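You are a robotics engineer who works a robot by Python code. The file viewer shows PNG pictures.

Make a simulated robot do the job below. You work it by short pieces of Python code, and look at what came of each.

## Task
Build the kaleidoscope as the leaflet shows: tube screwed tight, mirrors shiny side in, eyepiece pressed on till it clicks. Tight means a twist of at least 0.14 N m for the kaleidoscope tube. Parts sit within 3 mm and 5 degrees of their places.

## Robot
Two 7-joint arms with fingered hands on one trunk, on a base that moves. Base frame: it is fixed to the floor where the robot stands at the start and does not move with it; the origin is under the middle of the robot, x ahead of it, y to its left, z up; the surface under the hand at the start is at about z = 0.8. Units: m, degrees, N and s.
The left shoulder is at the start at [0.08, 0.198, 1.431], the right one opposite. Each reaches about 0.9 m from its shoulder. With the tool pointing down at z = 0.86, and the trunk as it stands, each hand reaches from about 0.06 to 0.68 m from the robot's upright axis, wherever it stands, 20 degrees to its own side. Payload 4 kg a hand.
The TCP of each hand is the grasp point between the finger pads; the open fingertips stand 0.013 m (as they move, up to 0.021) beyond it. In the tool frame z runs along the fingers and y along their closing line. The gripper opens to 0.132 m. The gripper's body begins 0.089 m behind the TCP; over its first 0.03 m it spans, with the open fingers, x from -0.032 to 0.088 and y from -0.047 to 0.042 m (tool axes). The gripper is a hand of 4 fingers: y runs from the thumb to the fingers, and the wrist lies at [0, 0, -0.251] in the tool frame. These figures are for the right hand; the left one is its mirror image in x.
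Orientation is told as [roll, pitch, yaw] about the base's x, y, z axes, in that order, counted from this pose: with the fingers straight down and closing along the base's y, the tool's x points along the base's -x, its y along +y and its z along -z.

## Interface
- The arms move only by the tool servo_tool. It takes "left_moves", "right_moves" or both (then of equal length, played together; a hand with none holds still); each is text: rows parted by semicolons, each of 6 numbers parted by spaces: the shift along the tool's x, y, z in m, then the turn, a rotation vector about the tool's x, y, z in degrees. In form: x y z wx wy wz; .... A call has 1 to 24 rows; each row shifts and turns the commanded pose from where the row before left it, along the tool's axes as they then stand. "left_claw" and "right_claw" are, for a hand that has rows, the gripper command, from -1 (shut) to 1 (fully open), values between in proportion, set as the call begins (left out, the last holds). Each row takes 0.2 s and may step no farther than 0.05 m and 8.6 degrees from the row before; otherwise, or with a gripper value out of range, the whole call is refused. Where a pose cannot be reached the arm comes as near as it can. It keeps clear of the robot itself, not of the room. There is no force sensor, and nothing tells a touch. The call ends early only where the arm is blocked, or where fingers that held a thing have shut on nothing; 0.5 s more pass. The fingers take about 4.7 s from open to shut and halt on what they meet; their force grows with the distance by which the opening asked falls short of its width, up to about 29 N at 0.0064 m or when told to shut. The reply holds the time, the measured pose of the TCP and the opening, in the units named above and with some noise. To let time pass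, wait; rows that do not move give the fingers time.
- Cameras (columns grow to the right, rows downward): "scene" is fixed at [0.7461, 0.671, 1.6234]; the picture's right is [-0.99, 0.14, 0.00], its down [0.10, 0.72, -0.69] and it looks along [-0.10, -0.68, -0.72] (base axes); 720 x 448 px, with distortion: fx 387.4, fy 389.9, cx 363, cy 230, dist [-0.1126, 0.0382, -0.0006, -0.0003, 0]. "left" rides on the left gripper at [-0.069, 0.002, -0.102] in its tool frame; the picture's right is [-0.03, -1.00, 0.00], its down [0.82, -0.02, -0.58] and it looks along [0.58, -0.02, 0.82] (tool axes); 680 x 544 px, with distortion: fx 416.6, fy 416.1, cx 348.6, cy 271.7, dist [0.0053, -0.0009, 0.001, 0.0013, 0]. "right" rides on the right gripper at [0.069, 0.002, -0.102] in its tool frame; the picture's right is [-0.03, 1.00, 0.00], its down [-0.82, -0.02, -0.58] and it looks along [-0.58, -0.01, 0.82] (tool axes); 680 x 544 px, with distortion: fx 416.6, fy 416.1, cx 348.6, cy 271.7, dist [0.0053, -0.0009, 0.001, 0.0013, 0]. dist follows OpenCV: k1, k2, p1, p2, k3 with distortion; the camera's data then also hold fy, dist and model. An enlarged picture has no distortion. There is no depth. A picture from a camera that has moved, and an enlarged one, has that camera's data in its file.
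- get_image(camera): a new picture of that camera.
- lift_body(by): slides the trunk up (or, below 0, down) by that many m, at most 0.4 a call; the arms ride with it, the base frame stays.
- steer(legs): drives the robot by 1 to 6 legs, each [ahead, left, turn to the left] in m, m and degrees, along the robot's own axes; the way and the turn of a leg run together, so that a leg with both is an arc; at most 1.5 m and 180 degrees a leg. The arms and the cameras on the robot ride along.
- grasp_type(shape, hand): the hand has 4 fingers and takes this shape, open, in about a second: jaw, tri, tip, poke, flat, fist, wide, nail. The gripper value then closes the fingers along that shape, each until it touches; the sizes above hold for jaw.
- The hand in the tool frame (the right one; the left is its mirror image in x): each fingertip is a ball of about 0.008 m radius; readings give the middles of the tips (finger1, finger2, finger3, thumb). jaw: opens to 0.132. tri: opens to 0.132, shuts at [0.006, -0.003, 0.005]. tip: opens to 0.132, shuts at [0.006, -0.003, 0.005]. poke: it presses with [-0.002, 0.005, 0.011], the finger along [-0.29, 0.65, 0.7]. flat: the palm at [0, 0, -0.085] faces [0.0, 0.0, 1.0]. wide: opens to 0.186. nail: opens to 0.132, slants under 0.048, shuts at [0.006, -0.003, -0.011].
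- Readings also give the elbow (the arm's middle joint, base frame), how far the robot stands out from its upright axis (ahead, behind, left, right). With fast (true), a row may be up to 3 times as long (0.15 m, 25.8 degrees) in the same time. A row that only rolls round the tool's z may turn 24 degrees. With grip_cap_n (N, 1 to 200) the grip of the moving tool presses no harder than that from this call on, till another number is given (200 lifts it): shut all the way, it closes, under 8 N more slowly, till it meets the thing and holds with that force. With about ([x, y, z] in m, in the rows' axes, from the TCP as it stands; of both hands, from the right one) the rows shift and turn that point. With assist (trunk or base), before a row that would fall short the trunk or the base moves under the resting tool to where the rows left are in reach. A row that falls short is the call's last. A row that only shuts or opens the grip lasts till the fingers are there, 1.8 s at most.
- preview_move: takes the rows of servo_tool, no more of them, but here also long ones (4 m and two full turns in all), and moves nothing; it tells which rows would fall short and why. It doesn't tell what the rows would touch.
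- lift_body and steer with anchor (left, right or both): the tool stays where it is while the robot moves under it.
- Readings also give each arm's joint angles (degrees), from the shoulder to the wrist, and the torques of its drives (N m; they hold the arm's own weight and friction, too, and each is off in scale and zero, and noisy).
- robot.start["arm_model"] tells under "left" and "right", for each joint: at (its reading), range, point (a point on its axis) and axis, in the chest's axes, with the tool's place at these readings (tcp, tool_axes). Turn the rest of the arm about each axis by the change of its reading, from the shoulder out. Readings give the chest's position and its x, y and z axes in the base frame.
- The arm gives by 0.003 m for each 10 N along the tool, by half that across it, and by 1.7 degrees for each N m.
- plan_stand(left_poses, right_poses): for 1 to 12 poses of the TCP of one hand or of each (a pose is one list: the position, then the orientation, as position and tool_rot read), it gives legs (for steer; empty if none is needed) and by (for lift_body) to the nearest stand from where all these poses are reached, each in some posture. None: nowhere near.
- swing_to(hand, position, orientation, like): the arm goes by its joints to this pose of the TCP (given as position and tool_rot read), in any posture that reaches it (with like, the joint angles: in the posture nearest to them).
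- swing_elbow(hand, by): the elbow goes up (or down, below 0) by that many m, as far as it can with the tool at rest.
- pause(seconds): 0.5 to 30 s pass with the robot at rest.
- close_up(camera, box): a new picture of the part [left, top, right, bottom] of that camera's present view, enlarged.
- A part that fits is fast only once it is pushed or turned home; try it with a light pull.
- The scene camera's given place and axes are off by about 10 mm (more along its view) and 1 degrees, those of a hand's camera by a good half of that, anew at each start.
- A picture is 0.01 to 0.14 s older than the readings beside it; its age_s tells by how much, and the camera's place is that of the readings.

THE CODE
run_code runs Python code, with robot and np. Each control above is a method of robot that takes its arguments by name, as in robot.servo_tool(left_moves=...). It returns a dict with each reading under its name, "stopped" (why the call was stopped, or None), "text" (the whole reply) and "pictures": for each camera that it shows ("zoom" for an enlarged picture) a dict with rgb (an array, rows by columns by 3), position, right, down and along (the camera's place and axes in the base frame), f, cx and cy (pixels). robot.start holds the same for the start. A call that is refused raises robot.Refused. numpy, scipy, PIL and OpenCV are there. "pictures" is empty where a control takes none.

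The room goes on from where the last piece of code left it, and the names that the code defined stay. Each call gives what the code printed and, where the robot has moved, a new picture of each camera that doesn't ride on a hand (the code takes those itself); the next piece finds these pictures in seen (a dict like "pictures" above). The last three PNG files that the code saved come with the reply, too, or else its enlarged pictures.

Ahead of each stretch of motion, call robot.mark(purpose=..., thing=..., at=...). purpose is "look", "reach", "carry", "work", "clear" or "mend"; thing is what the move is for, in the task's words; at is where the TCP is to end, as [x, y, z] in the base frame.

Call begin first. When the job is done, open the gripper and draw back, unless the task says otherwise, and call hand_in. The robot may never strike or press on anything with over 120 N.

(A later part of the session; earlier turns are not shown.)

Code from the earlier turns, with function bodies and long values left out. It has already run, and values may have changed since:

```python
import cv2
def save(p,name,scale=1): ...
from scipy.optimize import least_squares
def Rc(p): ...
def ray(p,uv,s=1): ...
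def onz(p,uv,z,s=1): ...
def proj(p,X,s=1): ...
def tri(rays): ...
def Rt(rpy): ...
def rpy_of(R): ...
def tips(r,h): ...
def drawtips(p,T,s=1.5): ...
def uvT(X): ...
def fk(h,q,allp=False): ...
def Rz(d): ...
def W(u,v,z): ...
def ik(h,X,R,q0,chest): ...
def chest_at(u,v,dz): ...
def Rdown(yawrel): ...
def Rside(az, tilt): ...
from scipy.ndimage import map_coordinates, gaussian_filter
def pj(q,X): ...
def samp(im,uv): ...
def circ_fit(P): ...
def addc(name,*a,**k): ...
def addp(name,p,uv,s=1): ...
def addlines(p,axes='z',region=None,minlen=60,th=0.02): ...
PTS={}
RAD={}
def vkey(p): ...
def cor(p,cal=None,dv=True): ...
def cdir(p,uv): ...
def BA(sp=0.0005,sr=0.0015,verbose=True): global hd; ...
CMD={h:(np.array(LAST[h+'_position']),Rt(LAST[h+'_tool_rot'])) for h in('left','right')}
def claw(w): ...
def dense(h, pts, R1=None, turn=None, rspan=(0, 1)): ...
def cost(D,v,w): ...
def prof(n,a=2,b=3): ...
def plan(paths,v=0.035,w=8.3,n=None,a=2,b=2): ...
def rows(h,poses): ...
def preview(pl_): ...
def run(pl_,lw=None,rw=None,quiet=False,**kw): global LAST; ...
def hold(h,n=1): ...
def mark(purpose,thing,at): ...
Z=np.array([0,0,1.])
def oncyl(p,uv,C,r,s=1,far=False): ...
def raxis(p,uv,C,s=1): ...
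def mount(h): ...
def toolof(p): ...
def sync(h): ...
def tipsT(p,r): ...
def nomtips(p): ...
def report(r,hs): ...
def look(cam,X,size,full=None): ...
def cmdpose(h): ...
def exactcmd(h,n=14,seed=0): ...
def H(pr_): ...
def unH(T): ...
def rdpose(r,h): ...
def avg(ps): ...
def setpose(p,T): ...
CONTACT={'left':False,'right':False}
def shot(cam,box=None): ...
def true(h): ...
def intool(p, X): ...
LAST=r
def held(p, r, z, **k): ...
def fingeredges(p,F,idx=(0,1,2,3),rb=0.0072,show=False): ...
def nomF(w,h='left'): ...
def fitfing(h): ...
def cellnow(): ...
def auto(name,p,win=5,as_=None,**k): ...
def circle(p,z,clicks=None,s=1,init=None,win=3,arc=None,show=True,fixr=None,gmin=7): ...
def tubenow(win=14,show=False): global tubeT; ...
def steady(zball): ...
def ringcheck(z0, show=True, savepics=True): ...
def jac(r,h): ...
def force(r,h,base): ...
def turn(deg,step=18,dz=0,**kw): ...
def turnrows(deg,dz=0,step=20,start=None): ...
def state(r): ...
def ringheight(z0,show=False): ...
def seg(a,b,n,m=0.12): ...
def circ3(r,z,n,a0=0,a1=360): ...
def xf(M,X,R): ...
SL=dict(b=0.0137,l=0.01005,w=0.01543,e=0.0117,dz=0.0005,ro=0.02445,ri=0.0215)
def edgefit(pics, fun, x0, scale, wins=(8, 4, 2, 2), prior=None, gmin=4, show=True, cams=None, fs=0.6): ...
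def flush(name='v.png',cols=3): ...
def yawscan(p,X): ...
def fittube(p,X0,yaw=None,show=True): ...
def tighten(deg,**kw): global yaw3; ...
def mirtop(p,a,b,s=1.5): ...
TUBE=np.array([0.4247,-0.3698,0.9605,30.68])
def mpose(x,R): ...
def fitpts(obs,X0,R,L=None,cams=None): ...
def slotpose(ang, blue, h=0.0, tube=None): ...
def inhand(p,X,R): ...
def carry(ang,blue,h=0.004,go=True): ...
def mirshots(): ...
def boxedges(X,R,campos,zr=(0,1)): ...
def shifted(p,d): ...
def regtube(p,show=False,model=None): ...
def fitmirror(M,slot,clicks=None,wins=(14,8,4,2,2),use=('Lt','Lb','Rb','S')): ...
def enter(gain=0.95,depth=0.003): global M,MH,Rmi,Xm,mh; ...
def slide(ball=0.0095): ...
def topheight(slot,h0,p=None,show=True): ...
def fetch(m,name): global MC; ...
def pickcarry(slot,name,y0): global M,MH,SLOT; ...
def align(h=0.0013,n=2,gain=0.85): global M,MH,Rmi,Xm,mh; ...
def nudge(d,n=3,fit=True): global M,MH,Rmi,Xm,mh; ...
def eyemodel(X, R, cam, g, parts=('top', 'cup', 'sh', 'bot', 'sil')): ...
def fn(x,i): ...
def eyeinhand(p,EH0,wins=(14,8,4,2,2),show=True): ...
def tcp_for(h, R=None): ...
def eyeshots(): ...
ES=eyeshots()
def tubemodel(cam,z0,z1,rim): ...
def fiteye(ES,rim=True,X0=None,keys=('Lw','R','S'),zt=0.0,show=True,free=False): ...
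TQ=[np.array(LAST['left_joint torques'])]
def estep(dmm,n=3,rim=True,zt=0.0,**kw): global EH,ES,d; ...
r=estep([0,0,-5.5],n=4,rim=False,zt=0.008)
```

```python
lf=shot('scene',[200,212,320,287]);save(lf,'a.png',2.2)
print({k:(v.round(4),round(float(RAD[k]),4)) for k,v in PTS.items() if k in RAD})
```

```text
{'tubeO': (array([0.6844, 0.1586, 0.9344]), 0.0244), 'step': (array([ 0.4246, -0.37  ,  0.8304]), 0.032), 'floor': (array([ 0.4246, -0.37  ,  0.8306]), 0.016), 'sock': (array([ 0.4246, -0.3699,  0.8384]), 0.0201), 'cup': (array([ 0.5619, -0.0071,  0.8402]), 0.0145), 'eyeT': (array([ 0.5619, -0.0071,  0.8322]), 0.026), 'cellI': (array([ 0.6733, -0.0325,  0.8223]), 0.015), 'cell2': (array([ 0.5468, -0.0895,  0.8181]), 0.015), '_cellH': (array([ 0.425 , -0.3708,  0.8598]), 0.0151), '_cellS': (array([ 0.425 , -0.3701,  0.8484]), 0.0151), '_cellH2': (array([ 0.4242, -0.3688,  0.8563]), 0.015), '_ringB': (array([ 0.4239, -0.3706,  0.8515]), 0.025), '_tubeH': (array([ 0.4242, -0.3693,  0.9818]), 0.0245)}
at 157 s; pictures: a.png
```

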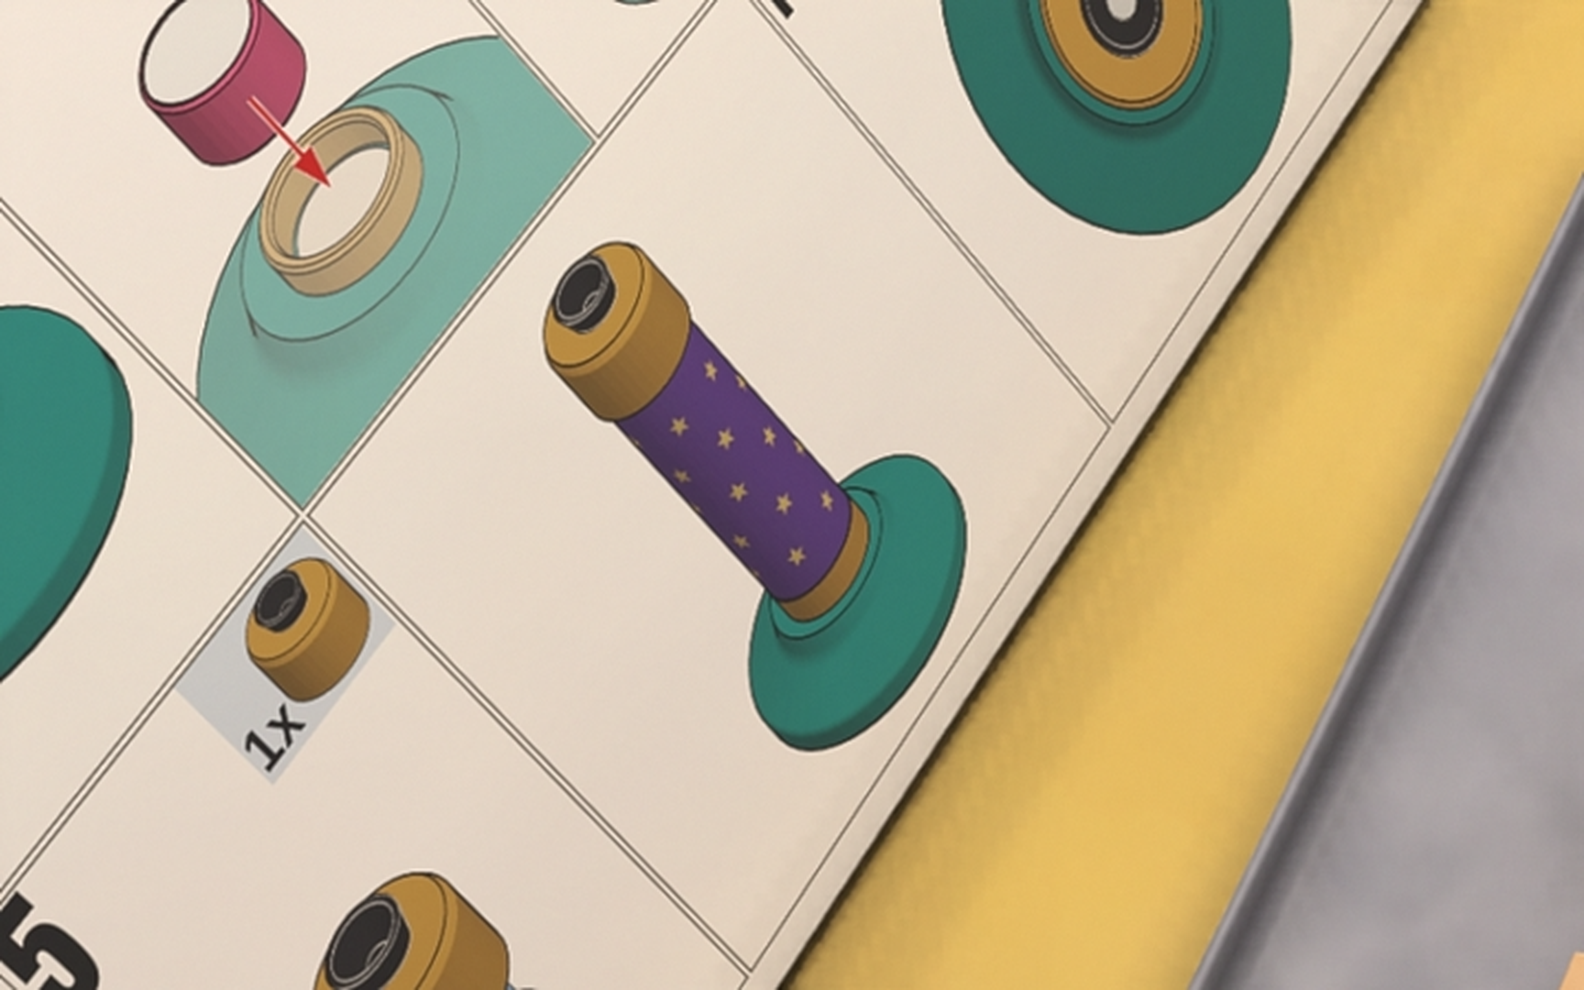

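```python
from scipy import ndimage as ndi
rs=look('right',TUBE[:3]-0.06*Z,0.15);qr=shifted(rs,np.array([0,0.0004,-0.0002]))
im=rs['rgb'].astype(float);g=im[...,1]-im[...,2];lab,nl=ndi.label(g>0);ST=[]
for i in range(1,nl+1):
    a=(lab==i).sum()
    if 90<a<900:
        yy,xx=np.nonzero(lab==i)
        with np.errstate(all='ignore'): Xs_=oncyl(rs,(xx.mean(),yy.mean()),TUBE[:3]-[0,0.0004,0],SL['ro']+0.0002)
        if np.isfinite(Xs_).all() and 0.84<Xs_[2]<0.95: ST.append((round((Xs_[2]-0.0002-TUBE[2])*1e3,1),round(np.degrees(np.arctan2(*(Xs_-TUBE[:3])[1::-1]))%360),int(a)))
print(sorted(ST));save(rs,'a.png',1.3)
```

```text
[(np.float64(-102.5), 169, 210), (np.float64(-102.3), 228, 158), (np.float64(-83.5), 193, 242), (np.float64(-83.2), 252, 102), (np.float64(-64.6), 169, 272), (np.float64(-64.5), 229, 222), (np.float64(-45.6), 194, 335), (np.float64(-45.5), 252, 139), (np.float64(-26.6), 170, 370), (np.float64(-26.6), 229, 304)]
at 157 s; pictures: a.png
```

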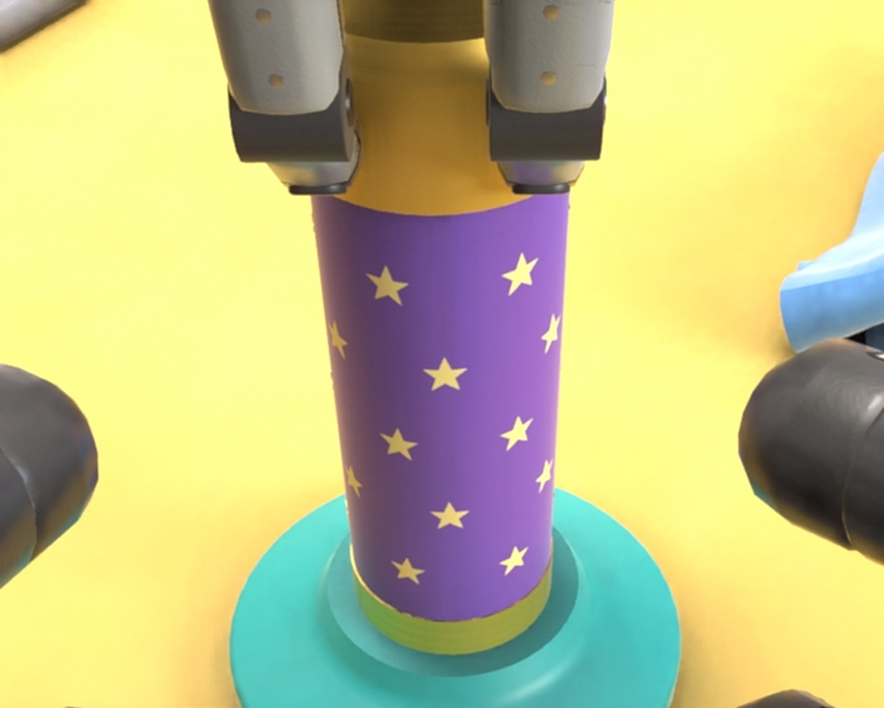

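```python
lf=shot('scene',[200,212,320,287]);im=lf['rgb'].astype(float)
cl=[((679,426),0,-24),((711,371),0,36),((726,438),1,0),((682,477),1,-60),((738,492),2,-24),((769,436),2,36),((783,504),3,0),((741,542),3,-60),((796,556),4,-24),((826,500),4,36)]
U_=[];X_=[]
for (u,v),row,az in cl:
    u=(u+.5)/2.2-.5;v=(v+.5)/2.2-.5;i0,j0=int(round(v)),int(round(u));w_=im[i0-5:i0+6,j0-5:j0+6,1];w_=np.clip(w_-np.percentile(w_,30)-8,0,None);yy,xx=np.mgrid[i0-5:i0+6,j0-5:j0+6];w_=w_*(np.hypot(xx-u,yy-v)<(5.5 if az>-50 else 3.6))
    U_.append([(w_*xx).sum()/w_.sum(),(w_*yy).sum()/w_.sum()]);X_.append(Rz(az)@np.array([24.65,0,0])+[0,0,-26.6-18.97*row])
U_=np.array(U_);X_=np.array(X_);A_=np.linalg.lstsq(np.c_[X_,np.ones(len(X_))],U_,rcond=None)[0]
print('affine resid',np.abs(np.c_[X_,np.ones(len(X_))]@A_-U_).max())
vd=np.cross(A_[:3,0],A_[:3,1]);vd*=np.sign(vd[0]);azc=np.degrees(np.arctan2(vd[1],vd[0]));print(azc,np.degrees(np.arctan2(vd[2],np.hypot(*vd[:2]))))
def lp(y,X):return (np.c_[X,np.ones(len(X))]@y[:8].reshape(4,2)-U_.mean(0))/(1+X@y[8:11])[:,None]+U_.mean(0)
def lm(y):
    o=y[11];return np.vstack([circ3(26,28-o,30,azc-80,azc+80),circ3(28,-o,30,azc-85,azc+85),circ3(26,28-o,14,azc+130,azc+230),circ3(25,-130,24,azc-75,azc+75),circ3(32,-130,24,azc-75,azc+75)]+[seg(Rz(azc+s*90)@np.array([28.,0,20-o]),Rz(azc+s*90)@np.array([28.,0,-o]),6) for s in(-1,1)])
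gl=gaussian_filter(im.mean(2),0.6)
for o0 in (8,10,12,14):
    y=np.r_[A_.ravel(),0,0,0,o0]
    for w in (4,3,2,1.5,1.5):
        Mm=lm(y);u=lp(y,Mm[:,:3]);T_=lp(y,Mm[:,:3]+1e-2*Mm[:,3:])-u;n_=np.c_[T_[:,1],-T_[:,0]];n_/=np.linalg.norm(n_,axis=1)[:,None];k=np.arange(-w,w+.01,.1)
        s=lambda dd:ndi.map_coordinates(gl,np.moveaxis((u[:,None]+n_[:,None]*(k+dd)[None,:,None])[...,::-1],-1,0),order=3)
        Gm=np.minimum(s(1.5),s(-1.5))-s(0);j=Gm.argmax(1);ok=(j>0)&(j<len(k)-1)&(Gm.max(1)>2);E_=(u+n_*k[j][:,None])
        fq=least_squares(lambda y:np.r_[((lp(y,lm(y)[:,:3])-E_)*n_).sum(1)[ok],2*(lp(y,X_)-U_).ravel()],y,loss='cauchy',f_scale=.4,x_scale=[.01]*6+[1,1]+[1e-4]*3+[1]);y=fq.x
    print(o0,'overlap',y[11].round(2),ok.sum(),len(ok),'cost',fq.cost.round(2),'star res',np.abs(lp(y,X_)-U_).max().round(2))
v=cv2.resize(lf['rgb'][95:355,230:455],None,fx=4,fy=4,interpolation=cv2.INTER_CUBIC)
for e in np.vstack([lp(y,lm(y)[:,:3]),lp(y,X_)]):cv2.circle(v,tuple(int(a*16) for a in (e-[230,95]+.5)*4-.5),18,(255,0,0),-1,cv2.LINE_AA,4)
save(v,'a.png')
```

```text
affine resid 0.3062873720682546
-7.929220310149811 30.357187418486923
8 overlap 9.27 132 134 cost 5.51 star res 0.21
10 overlap 9.37 126 134 cost 4.31 star res 0.19
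12 overlap 9.38 126 134 cost 4.35 star res 0.2
14 overlap 9.38 126 134 cost 4.28 star res 0.2
at 157 s; pictures: a.png
```

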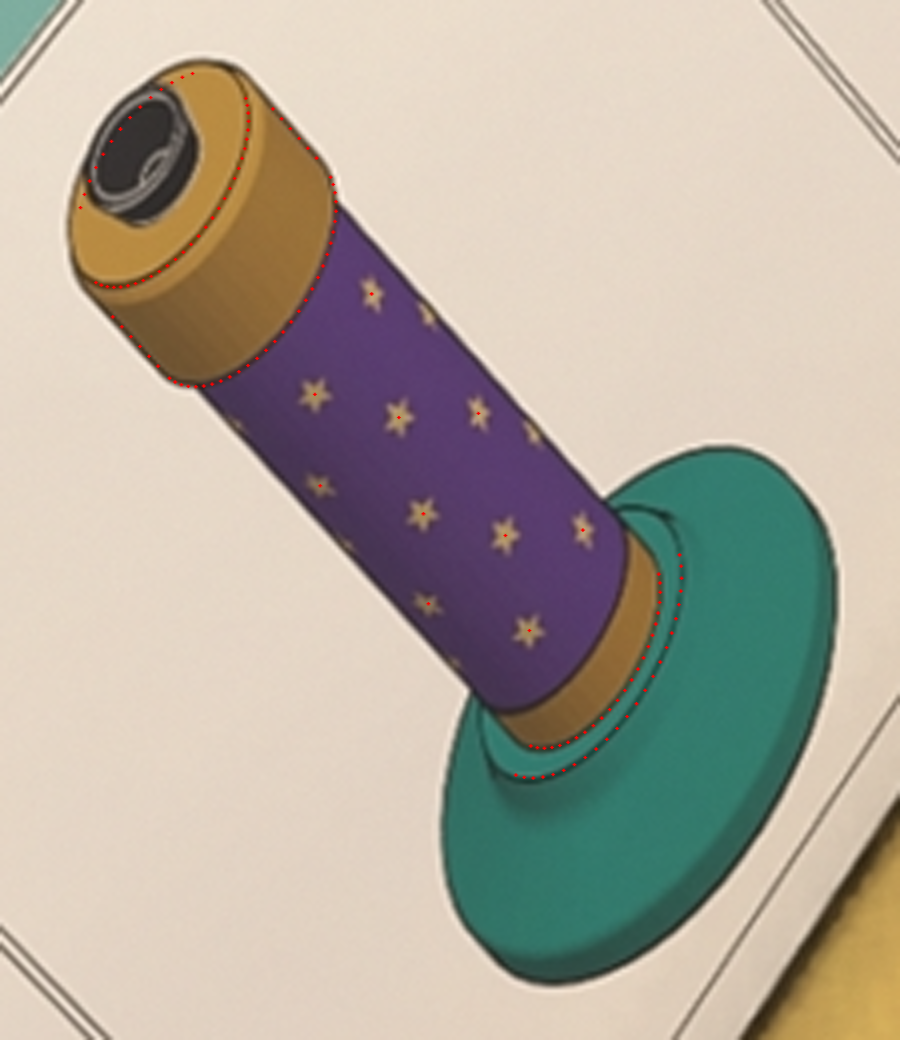

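```python
def stars(p_):
    im=p_['rgb'].astype(float);lab,nl=ndi.label(im[...,1]-im[...,2]>0);o=[]
    for i in range(1,nl+1):
        a=(lab==i).sum()
        if 150<a<900:
            yy,xx=np.nonzero(lab==i)
            with np.errstate(all='ignore'): X=oncyl(p_,(xx.mean(),yy.mean()),TUBE[:3],SL['ro']+0.0002)
            if np.isfinite(X).all() and 0.84<X[2]<0.95: o.append((round(float(X[2]-0.0002-TUBE[2])*1e3,1),round(float(np.degrees(np.arctan2(*(X-TUBE[:3])[1::-1]))%360),1)))
    return sorted(o)
BOXR=[250,20,440,172];BOXR2=[150,15,530,319];BOXS=[362,105,482,180]
B0=dict(R=shot('right',BOXR2),S=shot('scene',BOXS));print(stars(rs))
mark('work','eyepiece',CMD['left'][0]+0.015*Z)
r=estep([-0.3,0,15.0],n=6,rim=False,zt=0.008)
B1=dict(R=shot('right',BOXR2),S=shot('scene',BOXS));print(stars(look('right',TUBE[:3]-0.06*Z,0.15)))
save(np.hstack([B0['R']['rgb'][:,190:490],B1['R']['rgb'][:,190:490]]),'b.png',1.8);save(np.hstack([B0['S']['rgb'][:,220:500],B1['S']['rgb'][:,220:500]]),'c.png',2)
```

```text
[(-102.7, 228.9), (-102.4, 169.1), (-83.6, 193.2), (-64.9, 229.2), (-64.5, 169.4), (-45.6, 193.5), (-26.9, 229.6), (-26.5, 169.7)]
left t 158.0 pos [ 0.4254 -0.369   0.9691] err mm [-0.1  0.1 -3.5] deg [0.16 0.14 0.02] read-true [0.2 0.2 0.5] w 0.0399 
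   q [-50.7, 16.2, 38.8, 43.9, 137.5, 122.8, 41.0] tq [1.16, 16.87, 16.98, 10.37, -0.08, -0.08, -0.07] trunk [-0.842, -0.002]
[[-0.0183, 0.0259, 0.0036], [0.0181, 0.0264, 0.0042], [0.0178, -0.0275, 0.0038], [-0.0196, -0.025, 0.0041]] force [0.7 0.9 5. ]
eyepiece top in tool mm [ -0.05   0.23 -10.73] lean deg [-0.09  0.07] world lean [ 0.05 -0.08] [(128, 140)]
Lw shift [-0.54 -1.08  0.62] [(36, 48)]; R shift [ 0.18 -0.6  -0.36] [(33, 48)]; S shift [-0.34  0.22 -0.17] [(45, 48)]; 
eyepiece bottom from rim centre mm [-0.12 -0.02 -9.32] [-0.26  1.21] [(111, 144), (48, 144), (100, 144)]
[(-103.2, 166.9), (-102.4, 226.6), (-83.9, 191.2), (-65.1, 166.8), (-64.4, 226.5), (-45.9, 191.2), (-27.1, 166.9), (-26.5, 226.5)]
at 158 s; pictures: scene, v.png, b.png, c.png
```

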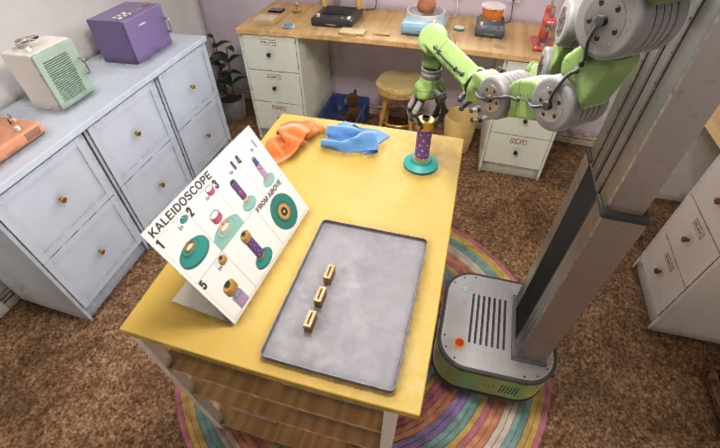

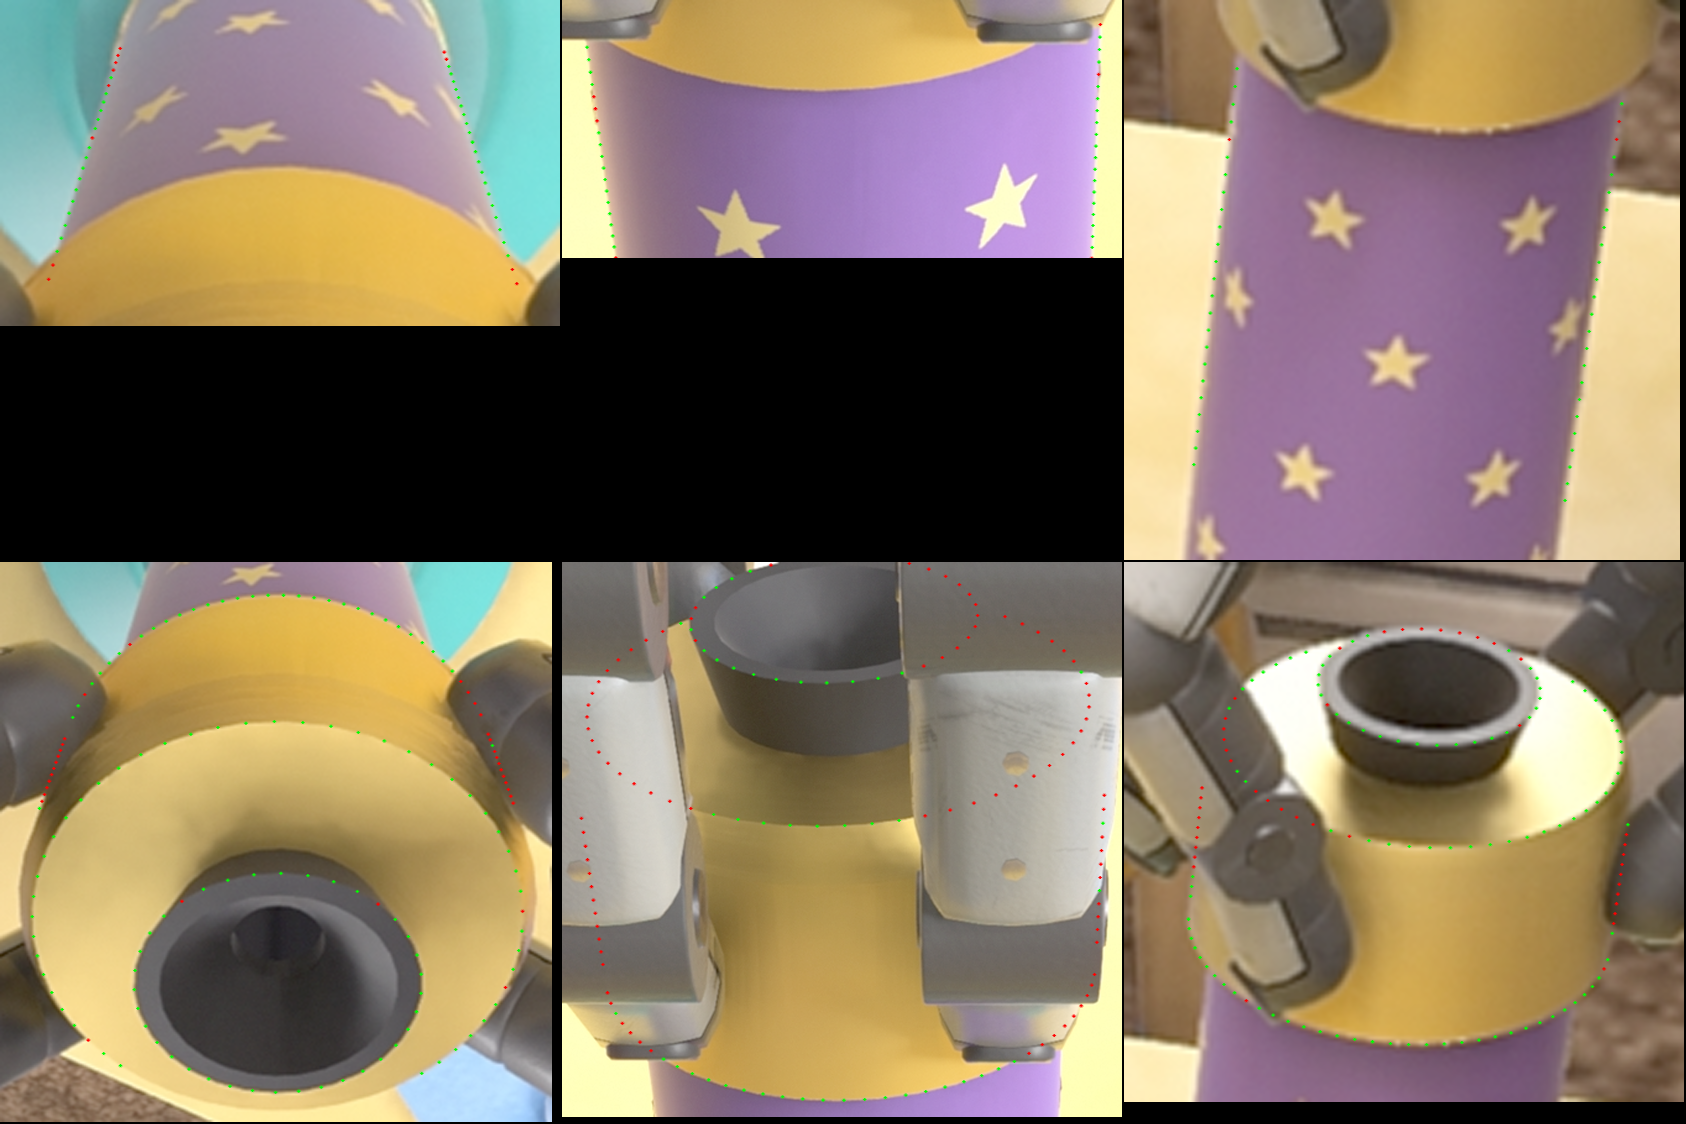

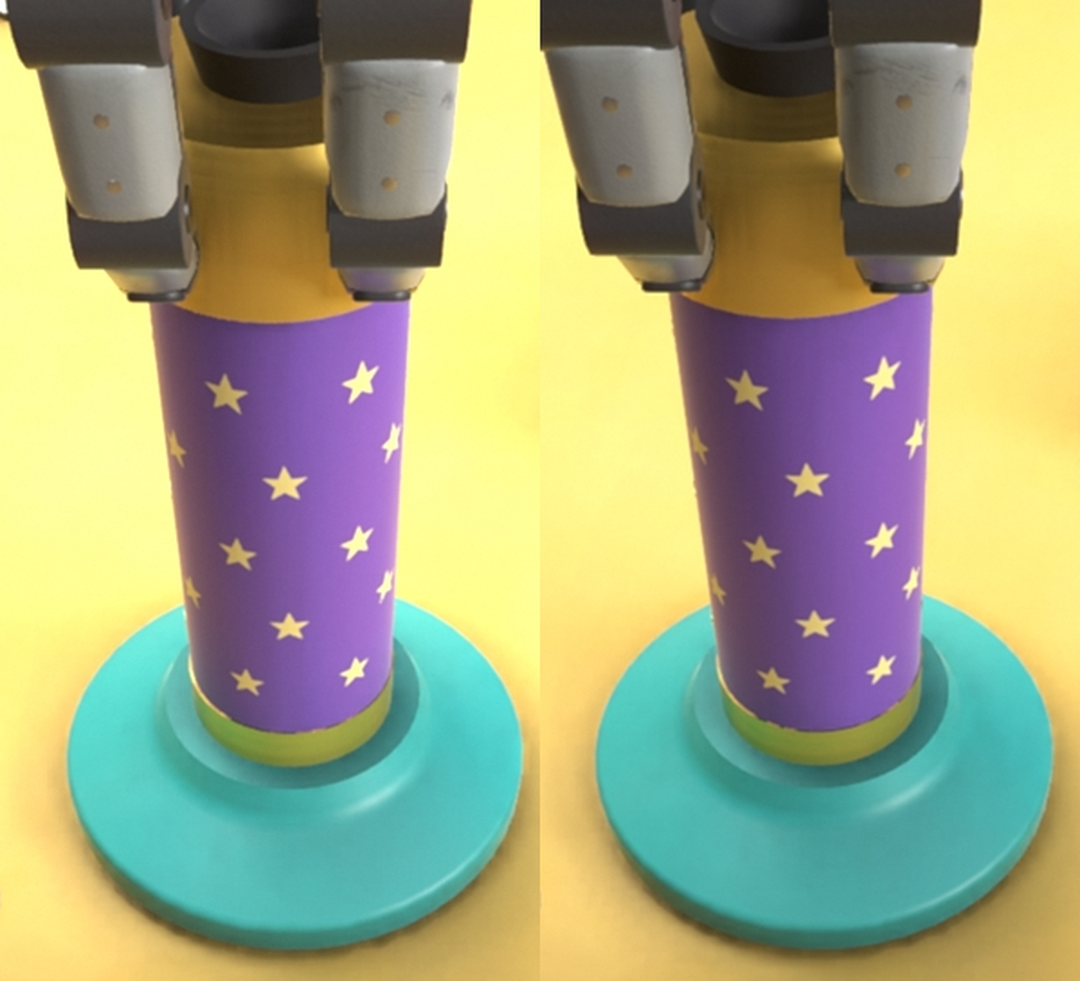

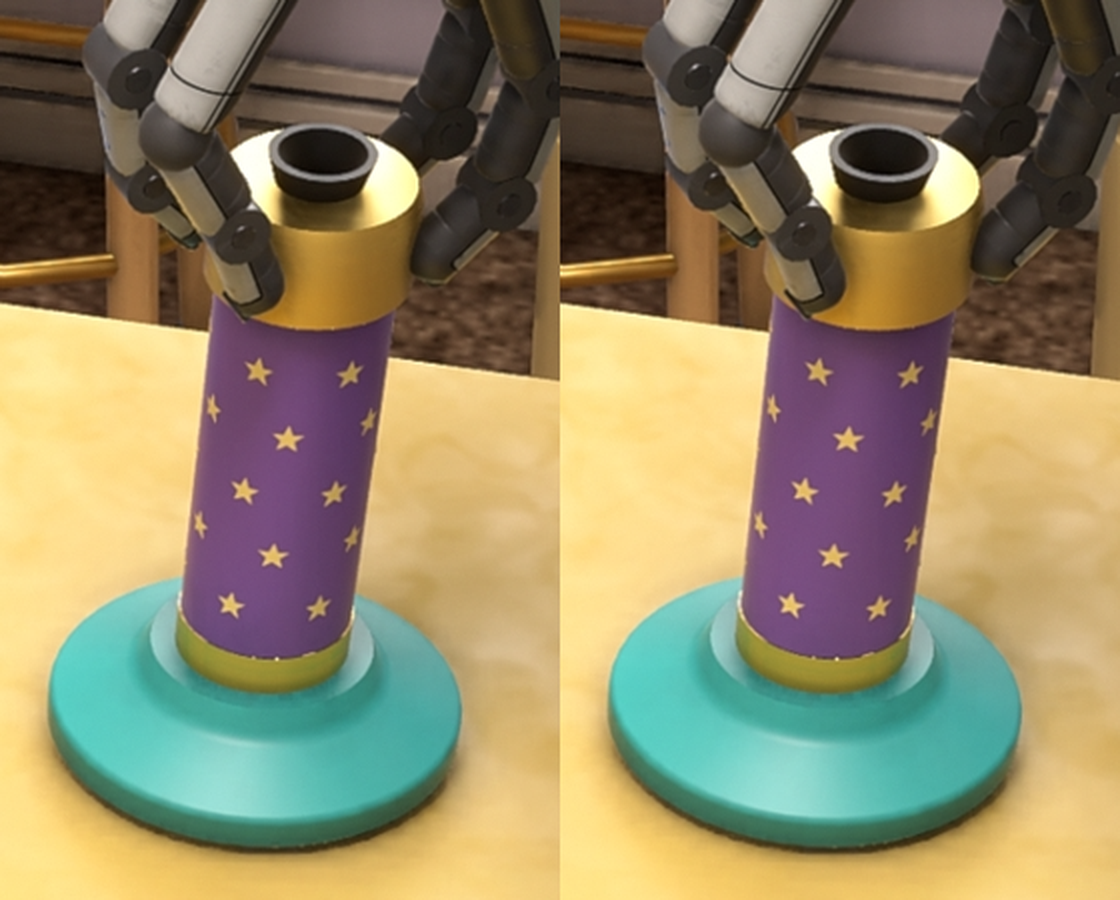

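```python
def lm(y):
    o=y[11];return np.vstack([circ3(26,28-o,30,azc-80,azc+80),circ3(28,-o,30,azc-85,azc+85),circ3(26,28-o,5,azc+115,azc+135),circ3(26,28-o,5,azc+228,azc+248),circ3(25,-130,24,azc-75,azc+75),circ3(32,-130,24,azc-75,azc+75)]+[seg(Rz(azc+s*90)@np.array([28.,0,20-o]),Rz(azc+s*90)@np.array([28.,0,-o]),6) for s in(-1,1)]+[seg(Rz(azc+s*90)@np.array([24.45,0,-25]),Rz(azc+s*90)@np.array([24.45,0,-105]),10) for s in(-1,1)])
for persp in (0,1):
  for o0 in (8.5,11):
    y=np.r_[A_.ravel(),0,0,0,o0]
    for w in (4,3,2,1.5,1.5):
        Mm=lm(y);u=lp(y,Mm[:,:3]);T_=lp(y,Mm[:,:3]+1e-2*Mm[:,3:])-u;n_=np.c_[T_[:,1],-T_[:,0]];n_/=np.linalg.norm(n_,axis=1)[:,None];k=np.arange(-w,w+.01,.1)
        s=lambda dd:ndi.map_coordinates(gl,np.moveaxis((u[:,None]+n_[:,None]*(k+dd)[None,:,None])[...,::-1],-1,0),order=3)
        Gm=np.minimum(s(1.5),s(-1.5))-s(0);j=Gm.argmax(1);ok=(j>0)&(j<len(k)-1)&(Gm.max(1)>2);E_=(u+n_*k[j][:,None])
        fq=least_squares(lambda y:np.r_[((lp(y,lm(y)[:,:3])-E_)*n_).sum(1)[ok],2*(lp(y,X_)-U_).ravel(),y[8:10]*(0 if persp else 1e4)],y,loss='soft_l1',f_scale=.4,x_scale=[.01]*6+[1,1]+[1e-4]*3+[1]);y=fq.x
    print(persp,o0,'overlap',y[11].round(2),ok.sum(),len(ok),'cost',fq.cost.round(2),'star res',np.abs(lp(y,X_)-U_).max().round(2),(y[8:11]*1e3).round(2))
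v=cv2.resize(lf['rgb'][95:355,230:455],None,fx=4,fy=4,interpolation=cv2.INTER_CUBIC)
for e in np.vstack([lp(y,lm(y)[:,:3]),lp(y,X_)]):cv2.circle(v,tuple(int(a*16) for a in (e-[230,95]+.5)*4-.5),18,(255,0,0),-1,cv2.LINE_AA,4)
save(v,'a.png')
Xe=TUBE[:3]+(0.028-0.0093)*Z
hole=look('left',Xe,0.03);save((np.sqrt(hole['rgb']/255.)*255).astype(np.uint8),'b.png',1.4)
```

```text
0 8.5 overlap 9.27 148 150 cost 9.31 star res 0.3 [ 0.06  0.22 -0.31]
0 11 overlap 9.28 148 150 cost 9.25 star res 0.3 [ 0.07  0.22 -0.31]
1 8.5 overlap 9.32 149 150 cost 8.18 star res 0.35 [ 0.2   0.31 -0.3 ]
1 11 overlap 9.33 149 150 cost 8.29 star res 0.35 [ 0.2   0.31 -0.3 ]
at 158 s; pictures: a.png, b.png
```

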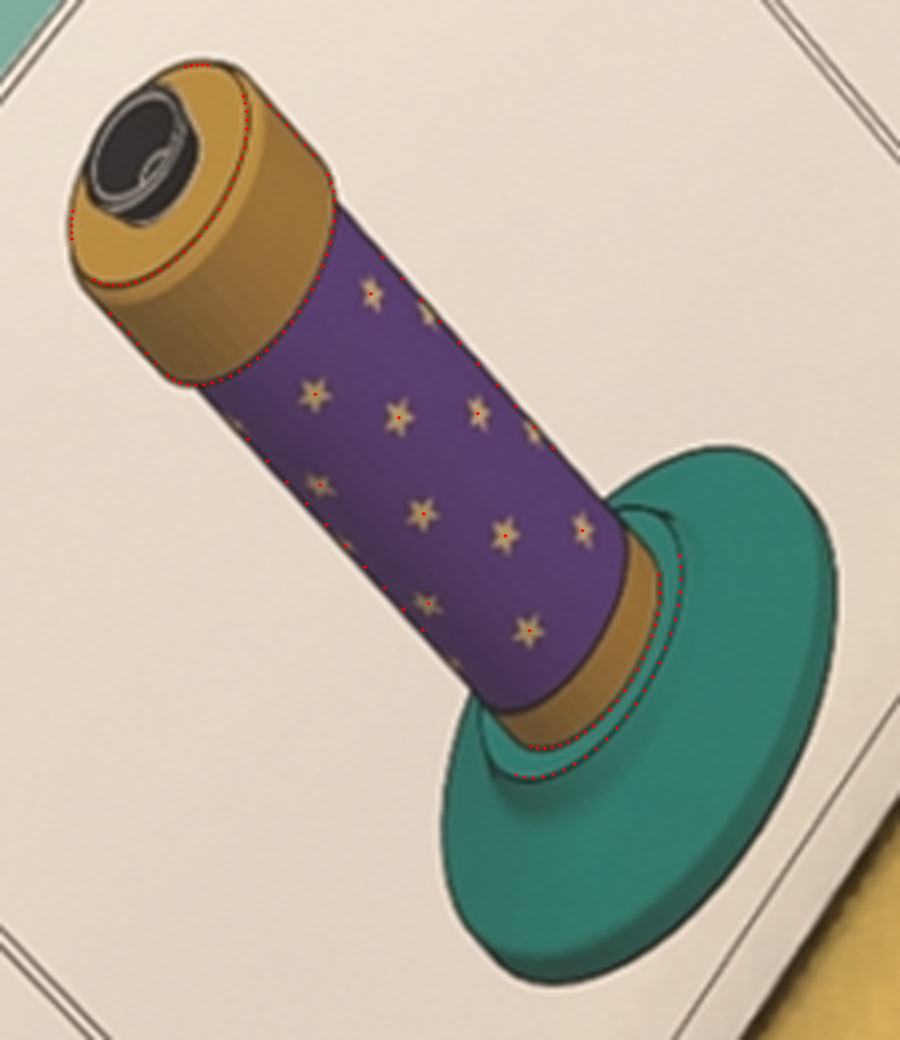

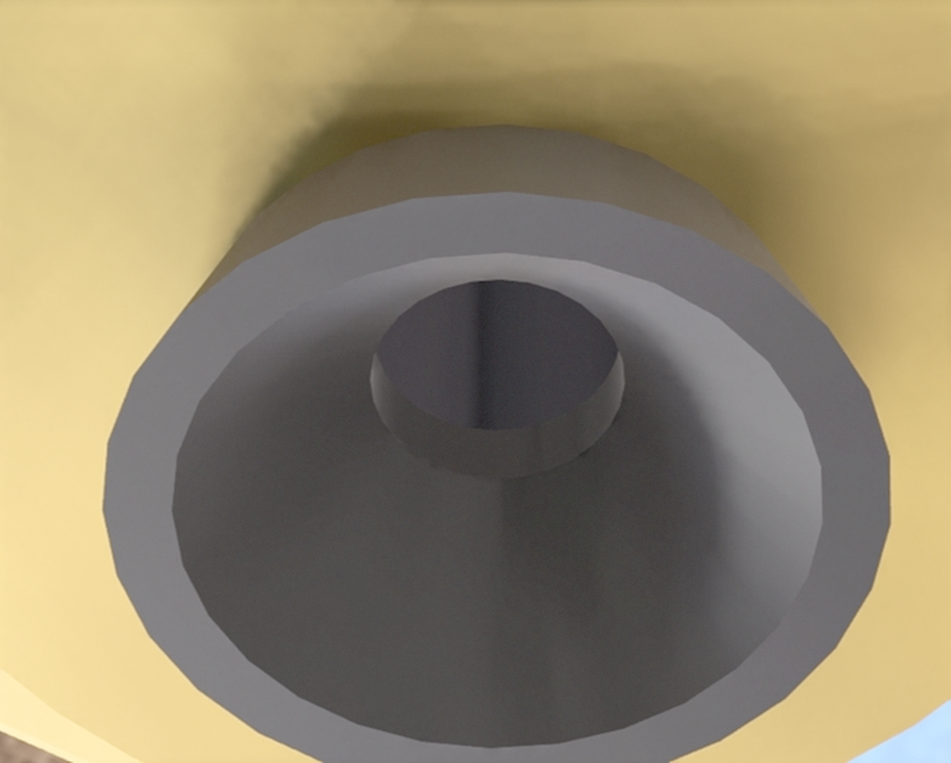

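```python
pa,Ra=CMD['left'];pend=np.array([0.45,-0.20,1.07])
mark('clear','eyepiece',pend)
r=run({'left':[(pa-0.003*Z,Ra)]*4},lw=0.072);print(r['left_fingertips'])
CONTACT['left']=False
if min(abs(t[1]) for t in r['left_fingertips'])>0.037 and not r['stopped']:
    pa=CMD['left'][0]
    Pq=plan({'left':dense('left',[pa+0.04*Z,pa+0.095*Z,pend])},v=0.032,a=3,b=3);preview(Pq)
    r=run(Pq)
FS=dict(R=look('right',TUBE[:3]-0.002*Z,0.085),S=look('scene',TUBE[:3]-0.05*Z,0.1))
d=fiteye(FS,rim=False,X0=TUBE[:3]+0.0187*Z,keys=('R','S'),zt=0.008);flush(cols=2)
save(shot('right'),'a.png',1.4);save(FS['S'],'b.png',1.4)
```

```text
left t 159.3 pos [ 0.4253 -0.3686  0.9686] err mm [-0.2  0.5 -1. ] deg [0.03 0.04 0.03] read-true [ 0.7  0.2 -0.1] w 0.0719 
   q [-50.6, 16.1, 38.7, 44.0, 137.6, 122.6, 41.2] tq [0.34, 14.9, 14.66, 8.92, 0.09, -0.08, -0.01] trunk [-0.842, -0.002]
[[-0.018, 0.0444, 0.0048], [0.0175, 0.0444, 0.005], [0.018, -0.0446, 0.0047], [-0.0191, -0.0437, 0.0049]]
{'left': 11} every row is in reach
left fingertips at the last pose, as now bent (base frame): [[0.403, -0.19, 1.065], [0.408, -0.225, 1.065], [0.496, -0.21, 1.065], [0.49, -0.173, 1.065]]
left t 162.0 pos [ 0.4488 -0.1998  1.0694] err mm [-1.2  0.2 -0.6] deg [-0.02  0.1   0.15] read-true [-0.1  0.3  0.5] w 0.0722 
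   q [-39.4, -31.7, 87.2, 58.6, 117.3, 151.2, 9.7] tq [-0.3, 7.39, 15.19, 8.64, 0.03, -0.02, -0.08] trunk [-0.842, -0.002]
R shift [-0.11  0.12 -0.58] [(48, 48)]; S shift [-0.33  0.21 -0.17] [(46, 48)]; 
eyepiece bottom from rim centre mm [  0.15   0.04 -10.24] [-0.01 -0.07] [(140, 144), (47, 144)]
at 162 s; pictures: scene, v.png, a.png, b.png
```

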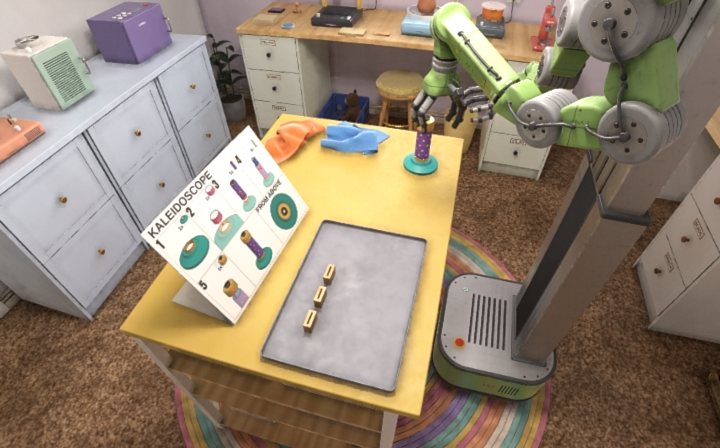

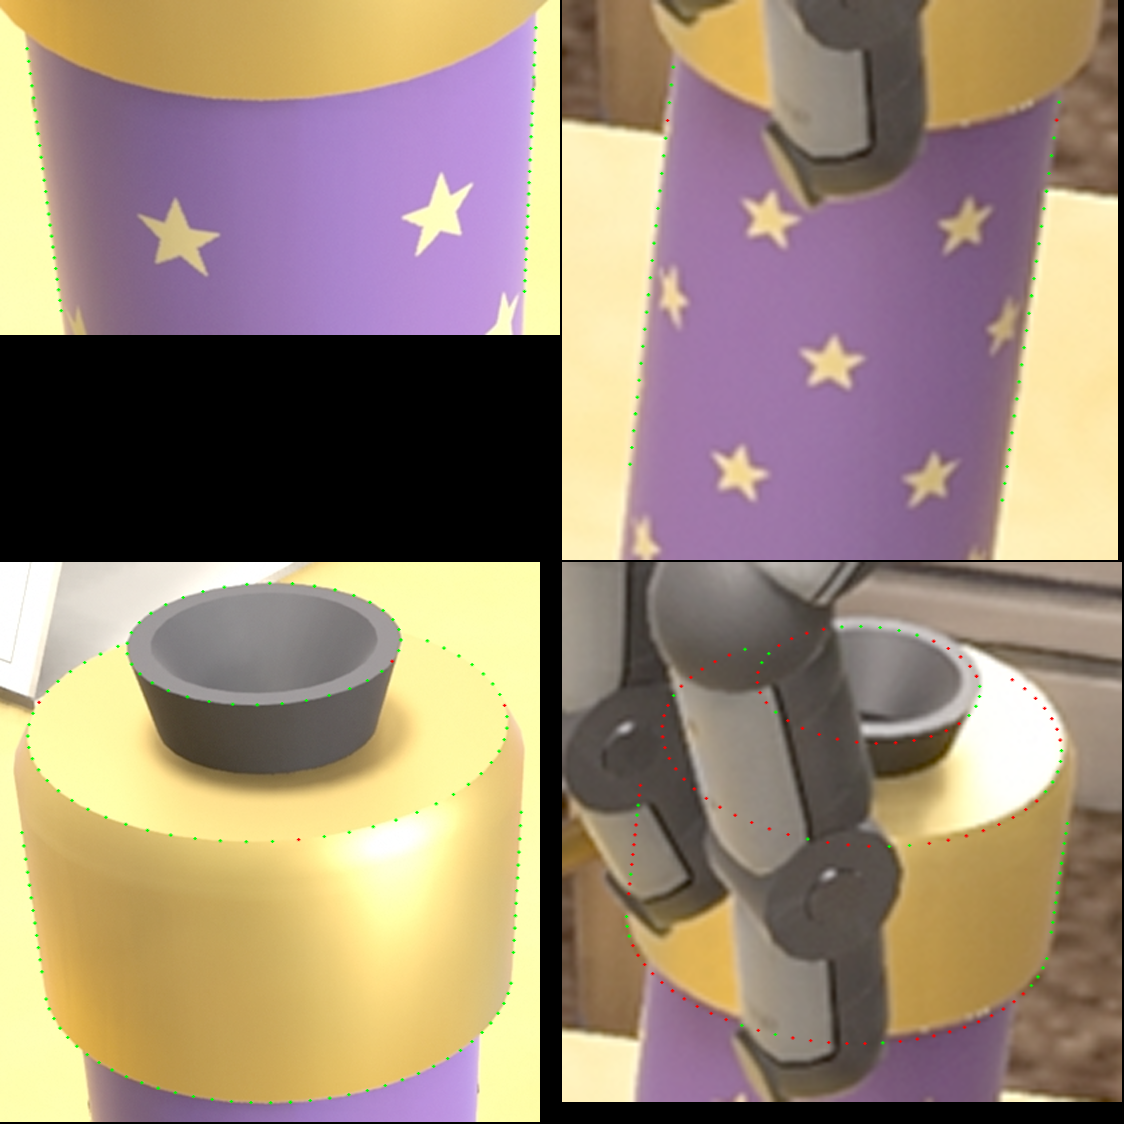

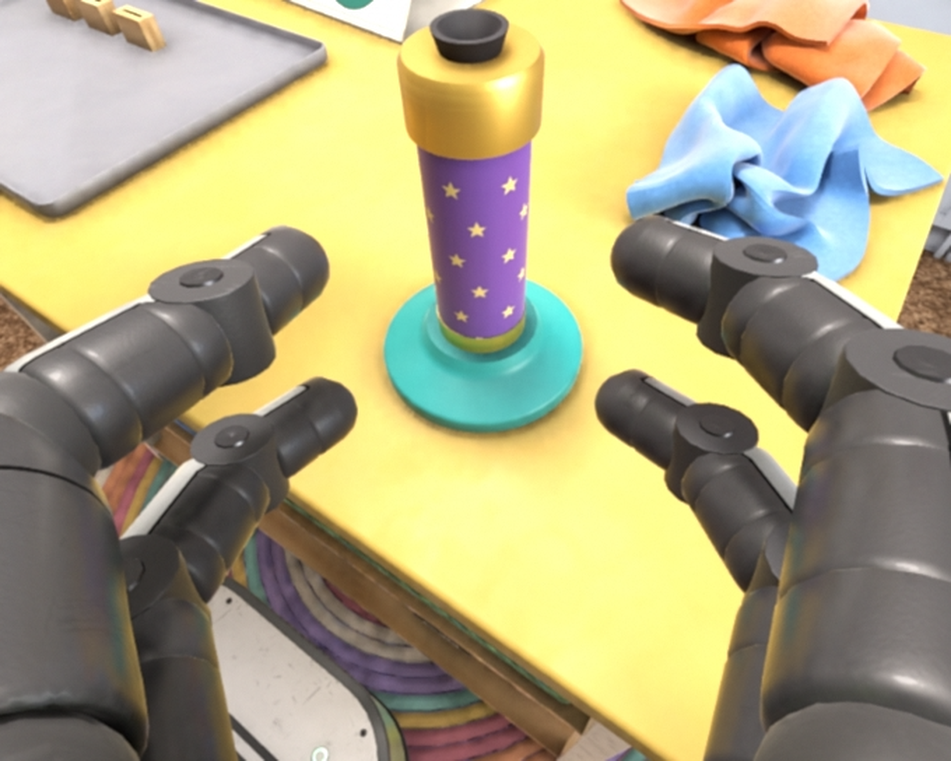

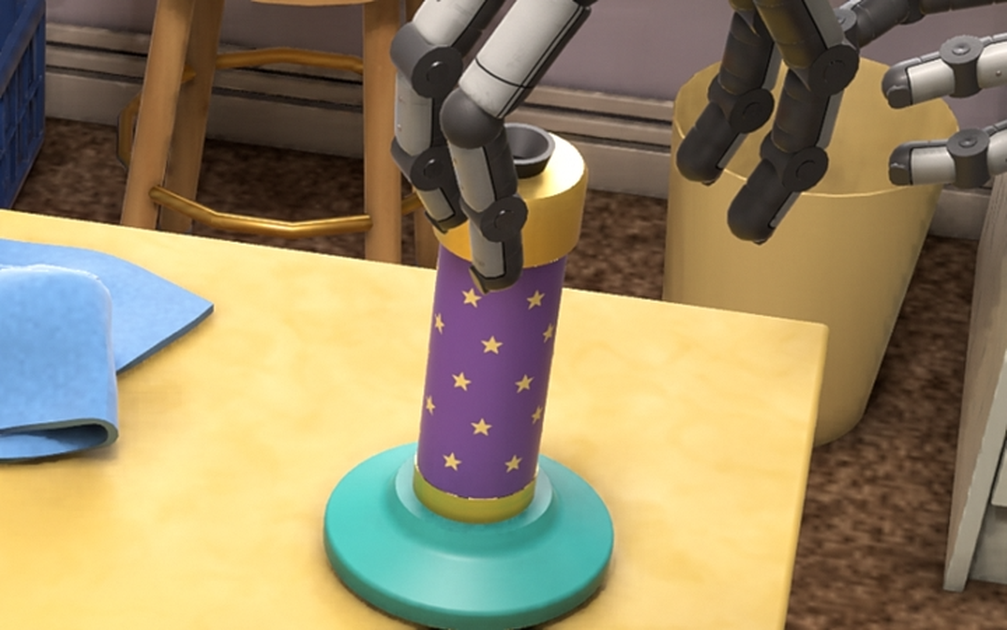

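```python
s0=robot.start['pictures']['scene']['rgb'];s1=shot('scene')['rgb']
save(np.vstack([s0,s1]),'a.png',1.6)
print(stars(look('right',TUBE[:3]-0.06*Z,0.15)))
save(look('right',np.r_[TUBE[:2],0.835],0.07),'b.png',1.3)
for h in('left','right'): print(h,np.linalg.norm(np.array(LAST[h+'_position'])[:2]-TUBE[:2]).round(3),LAST[h+'_grip_width'])
```

```text
[(-103.4, 228.6), (-103.2, 169.0), (-84.3, 193.0), (-65.3, 228.6), (-65.2, 169.0), (-46.3, 192.9), (-27.4, 228.6), (-27.2, 169.0)]
left 0.172 0.0722
right 0.152 0.0557
at 162 s; pictures: a.png, b.png
```

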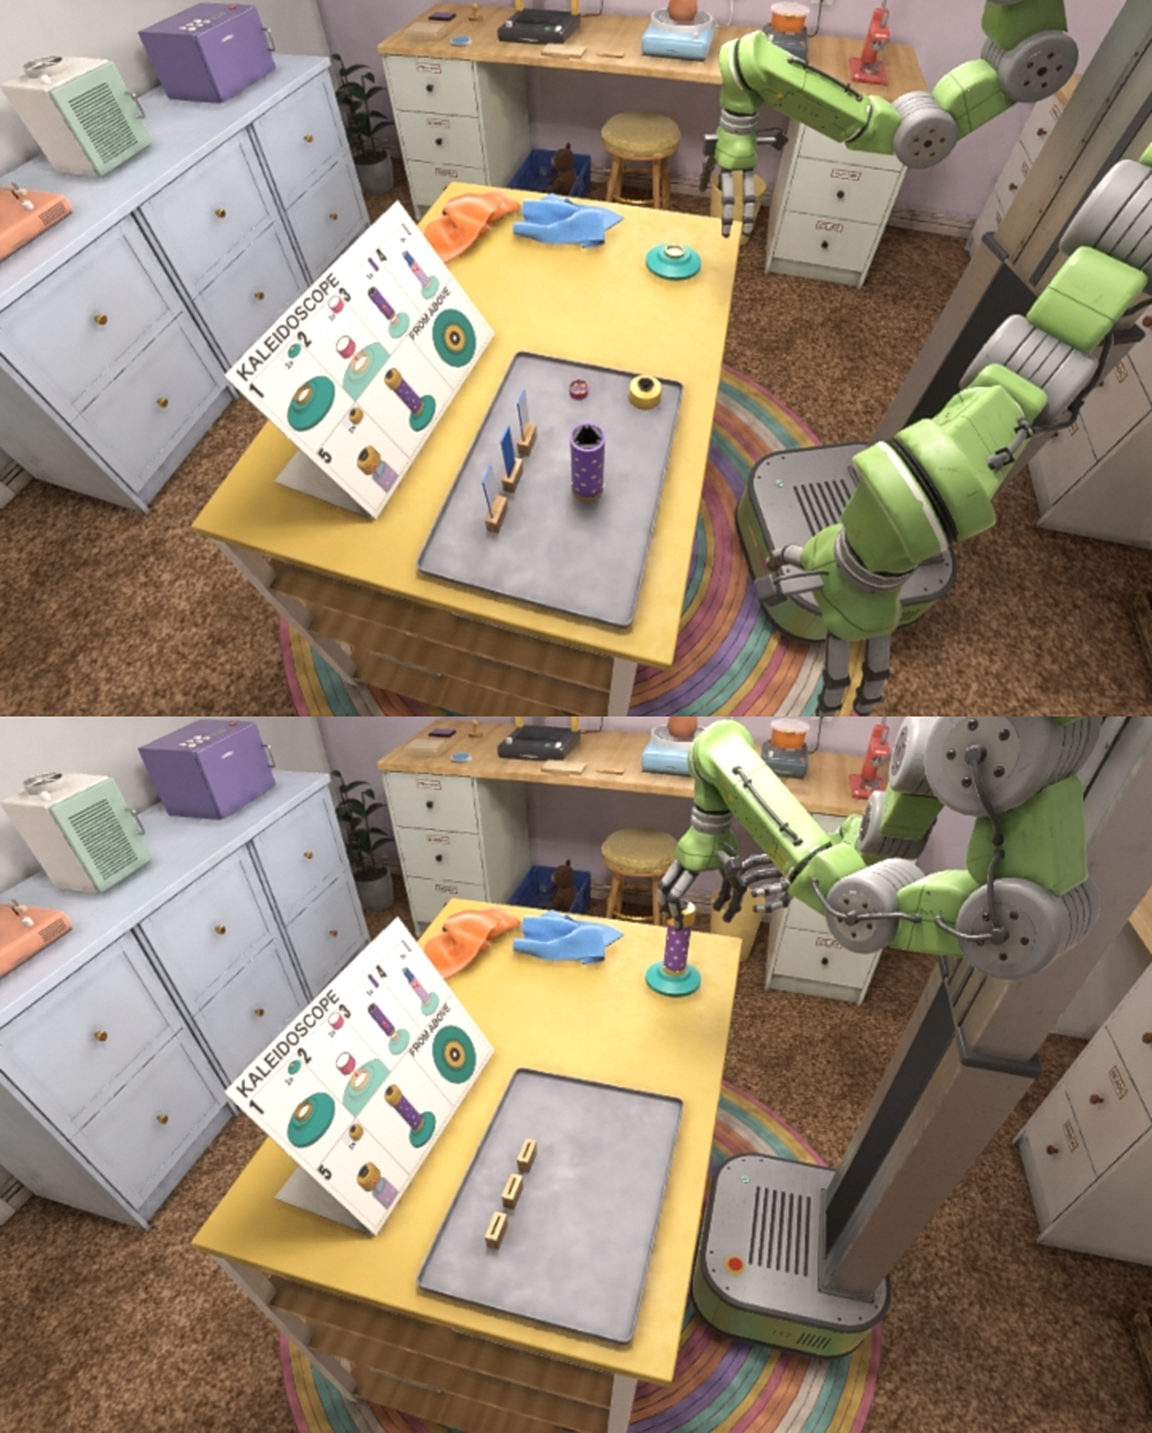

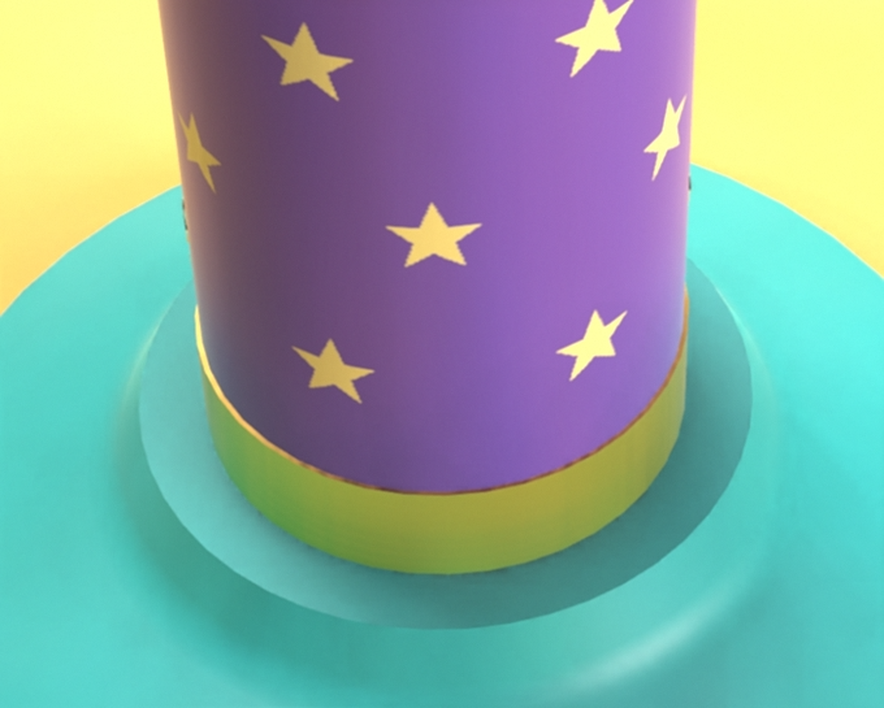

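Request:
hand_in()

```text
Handed in.
```

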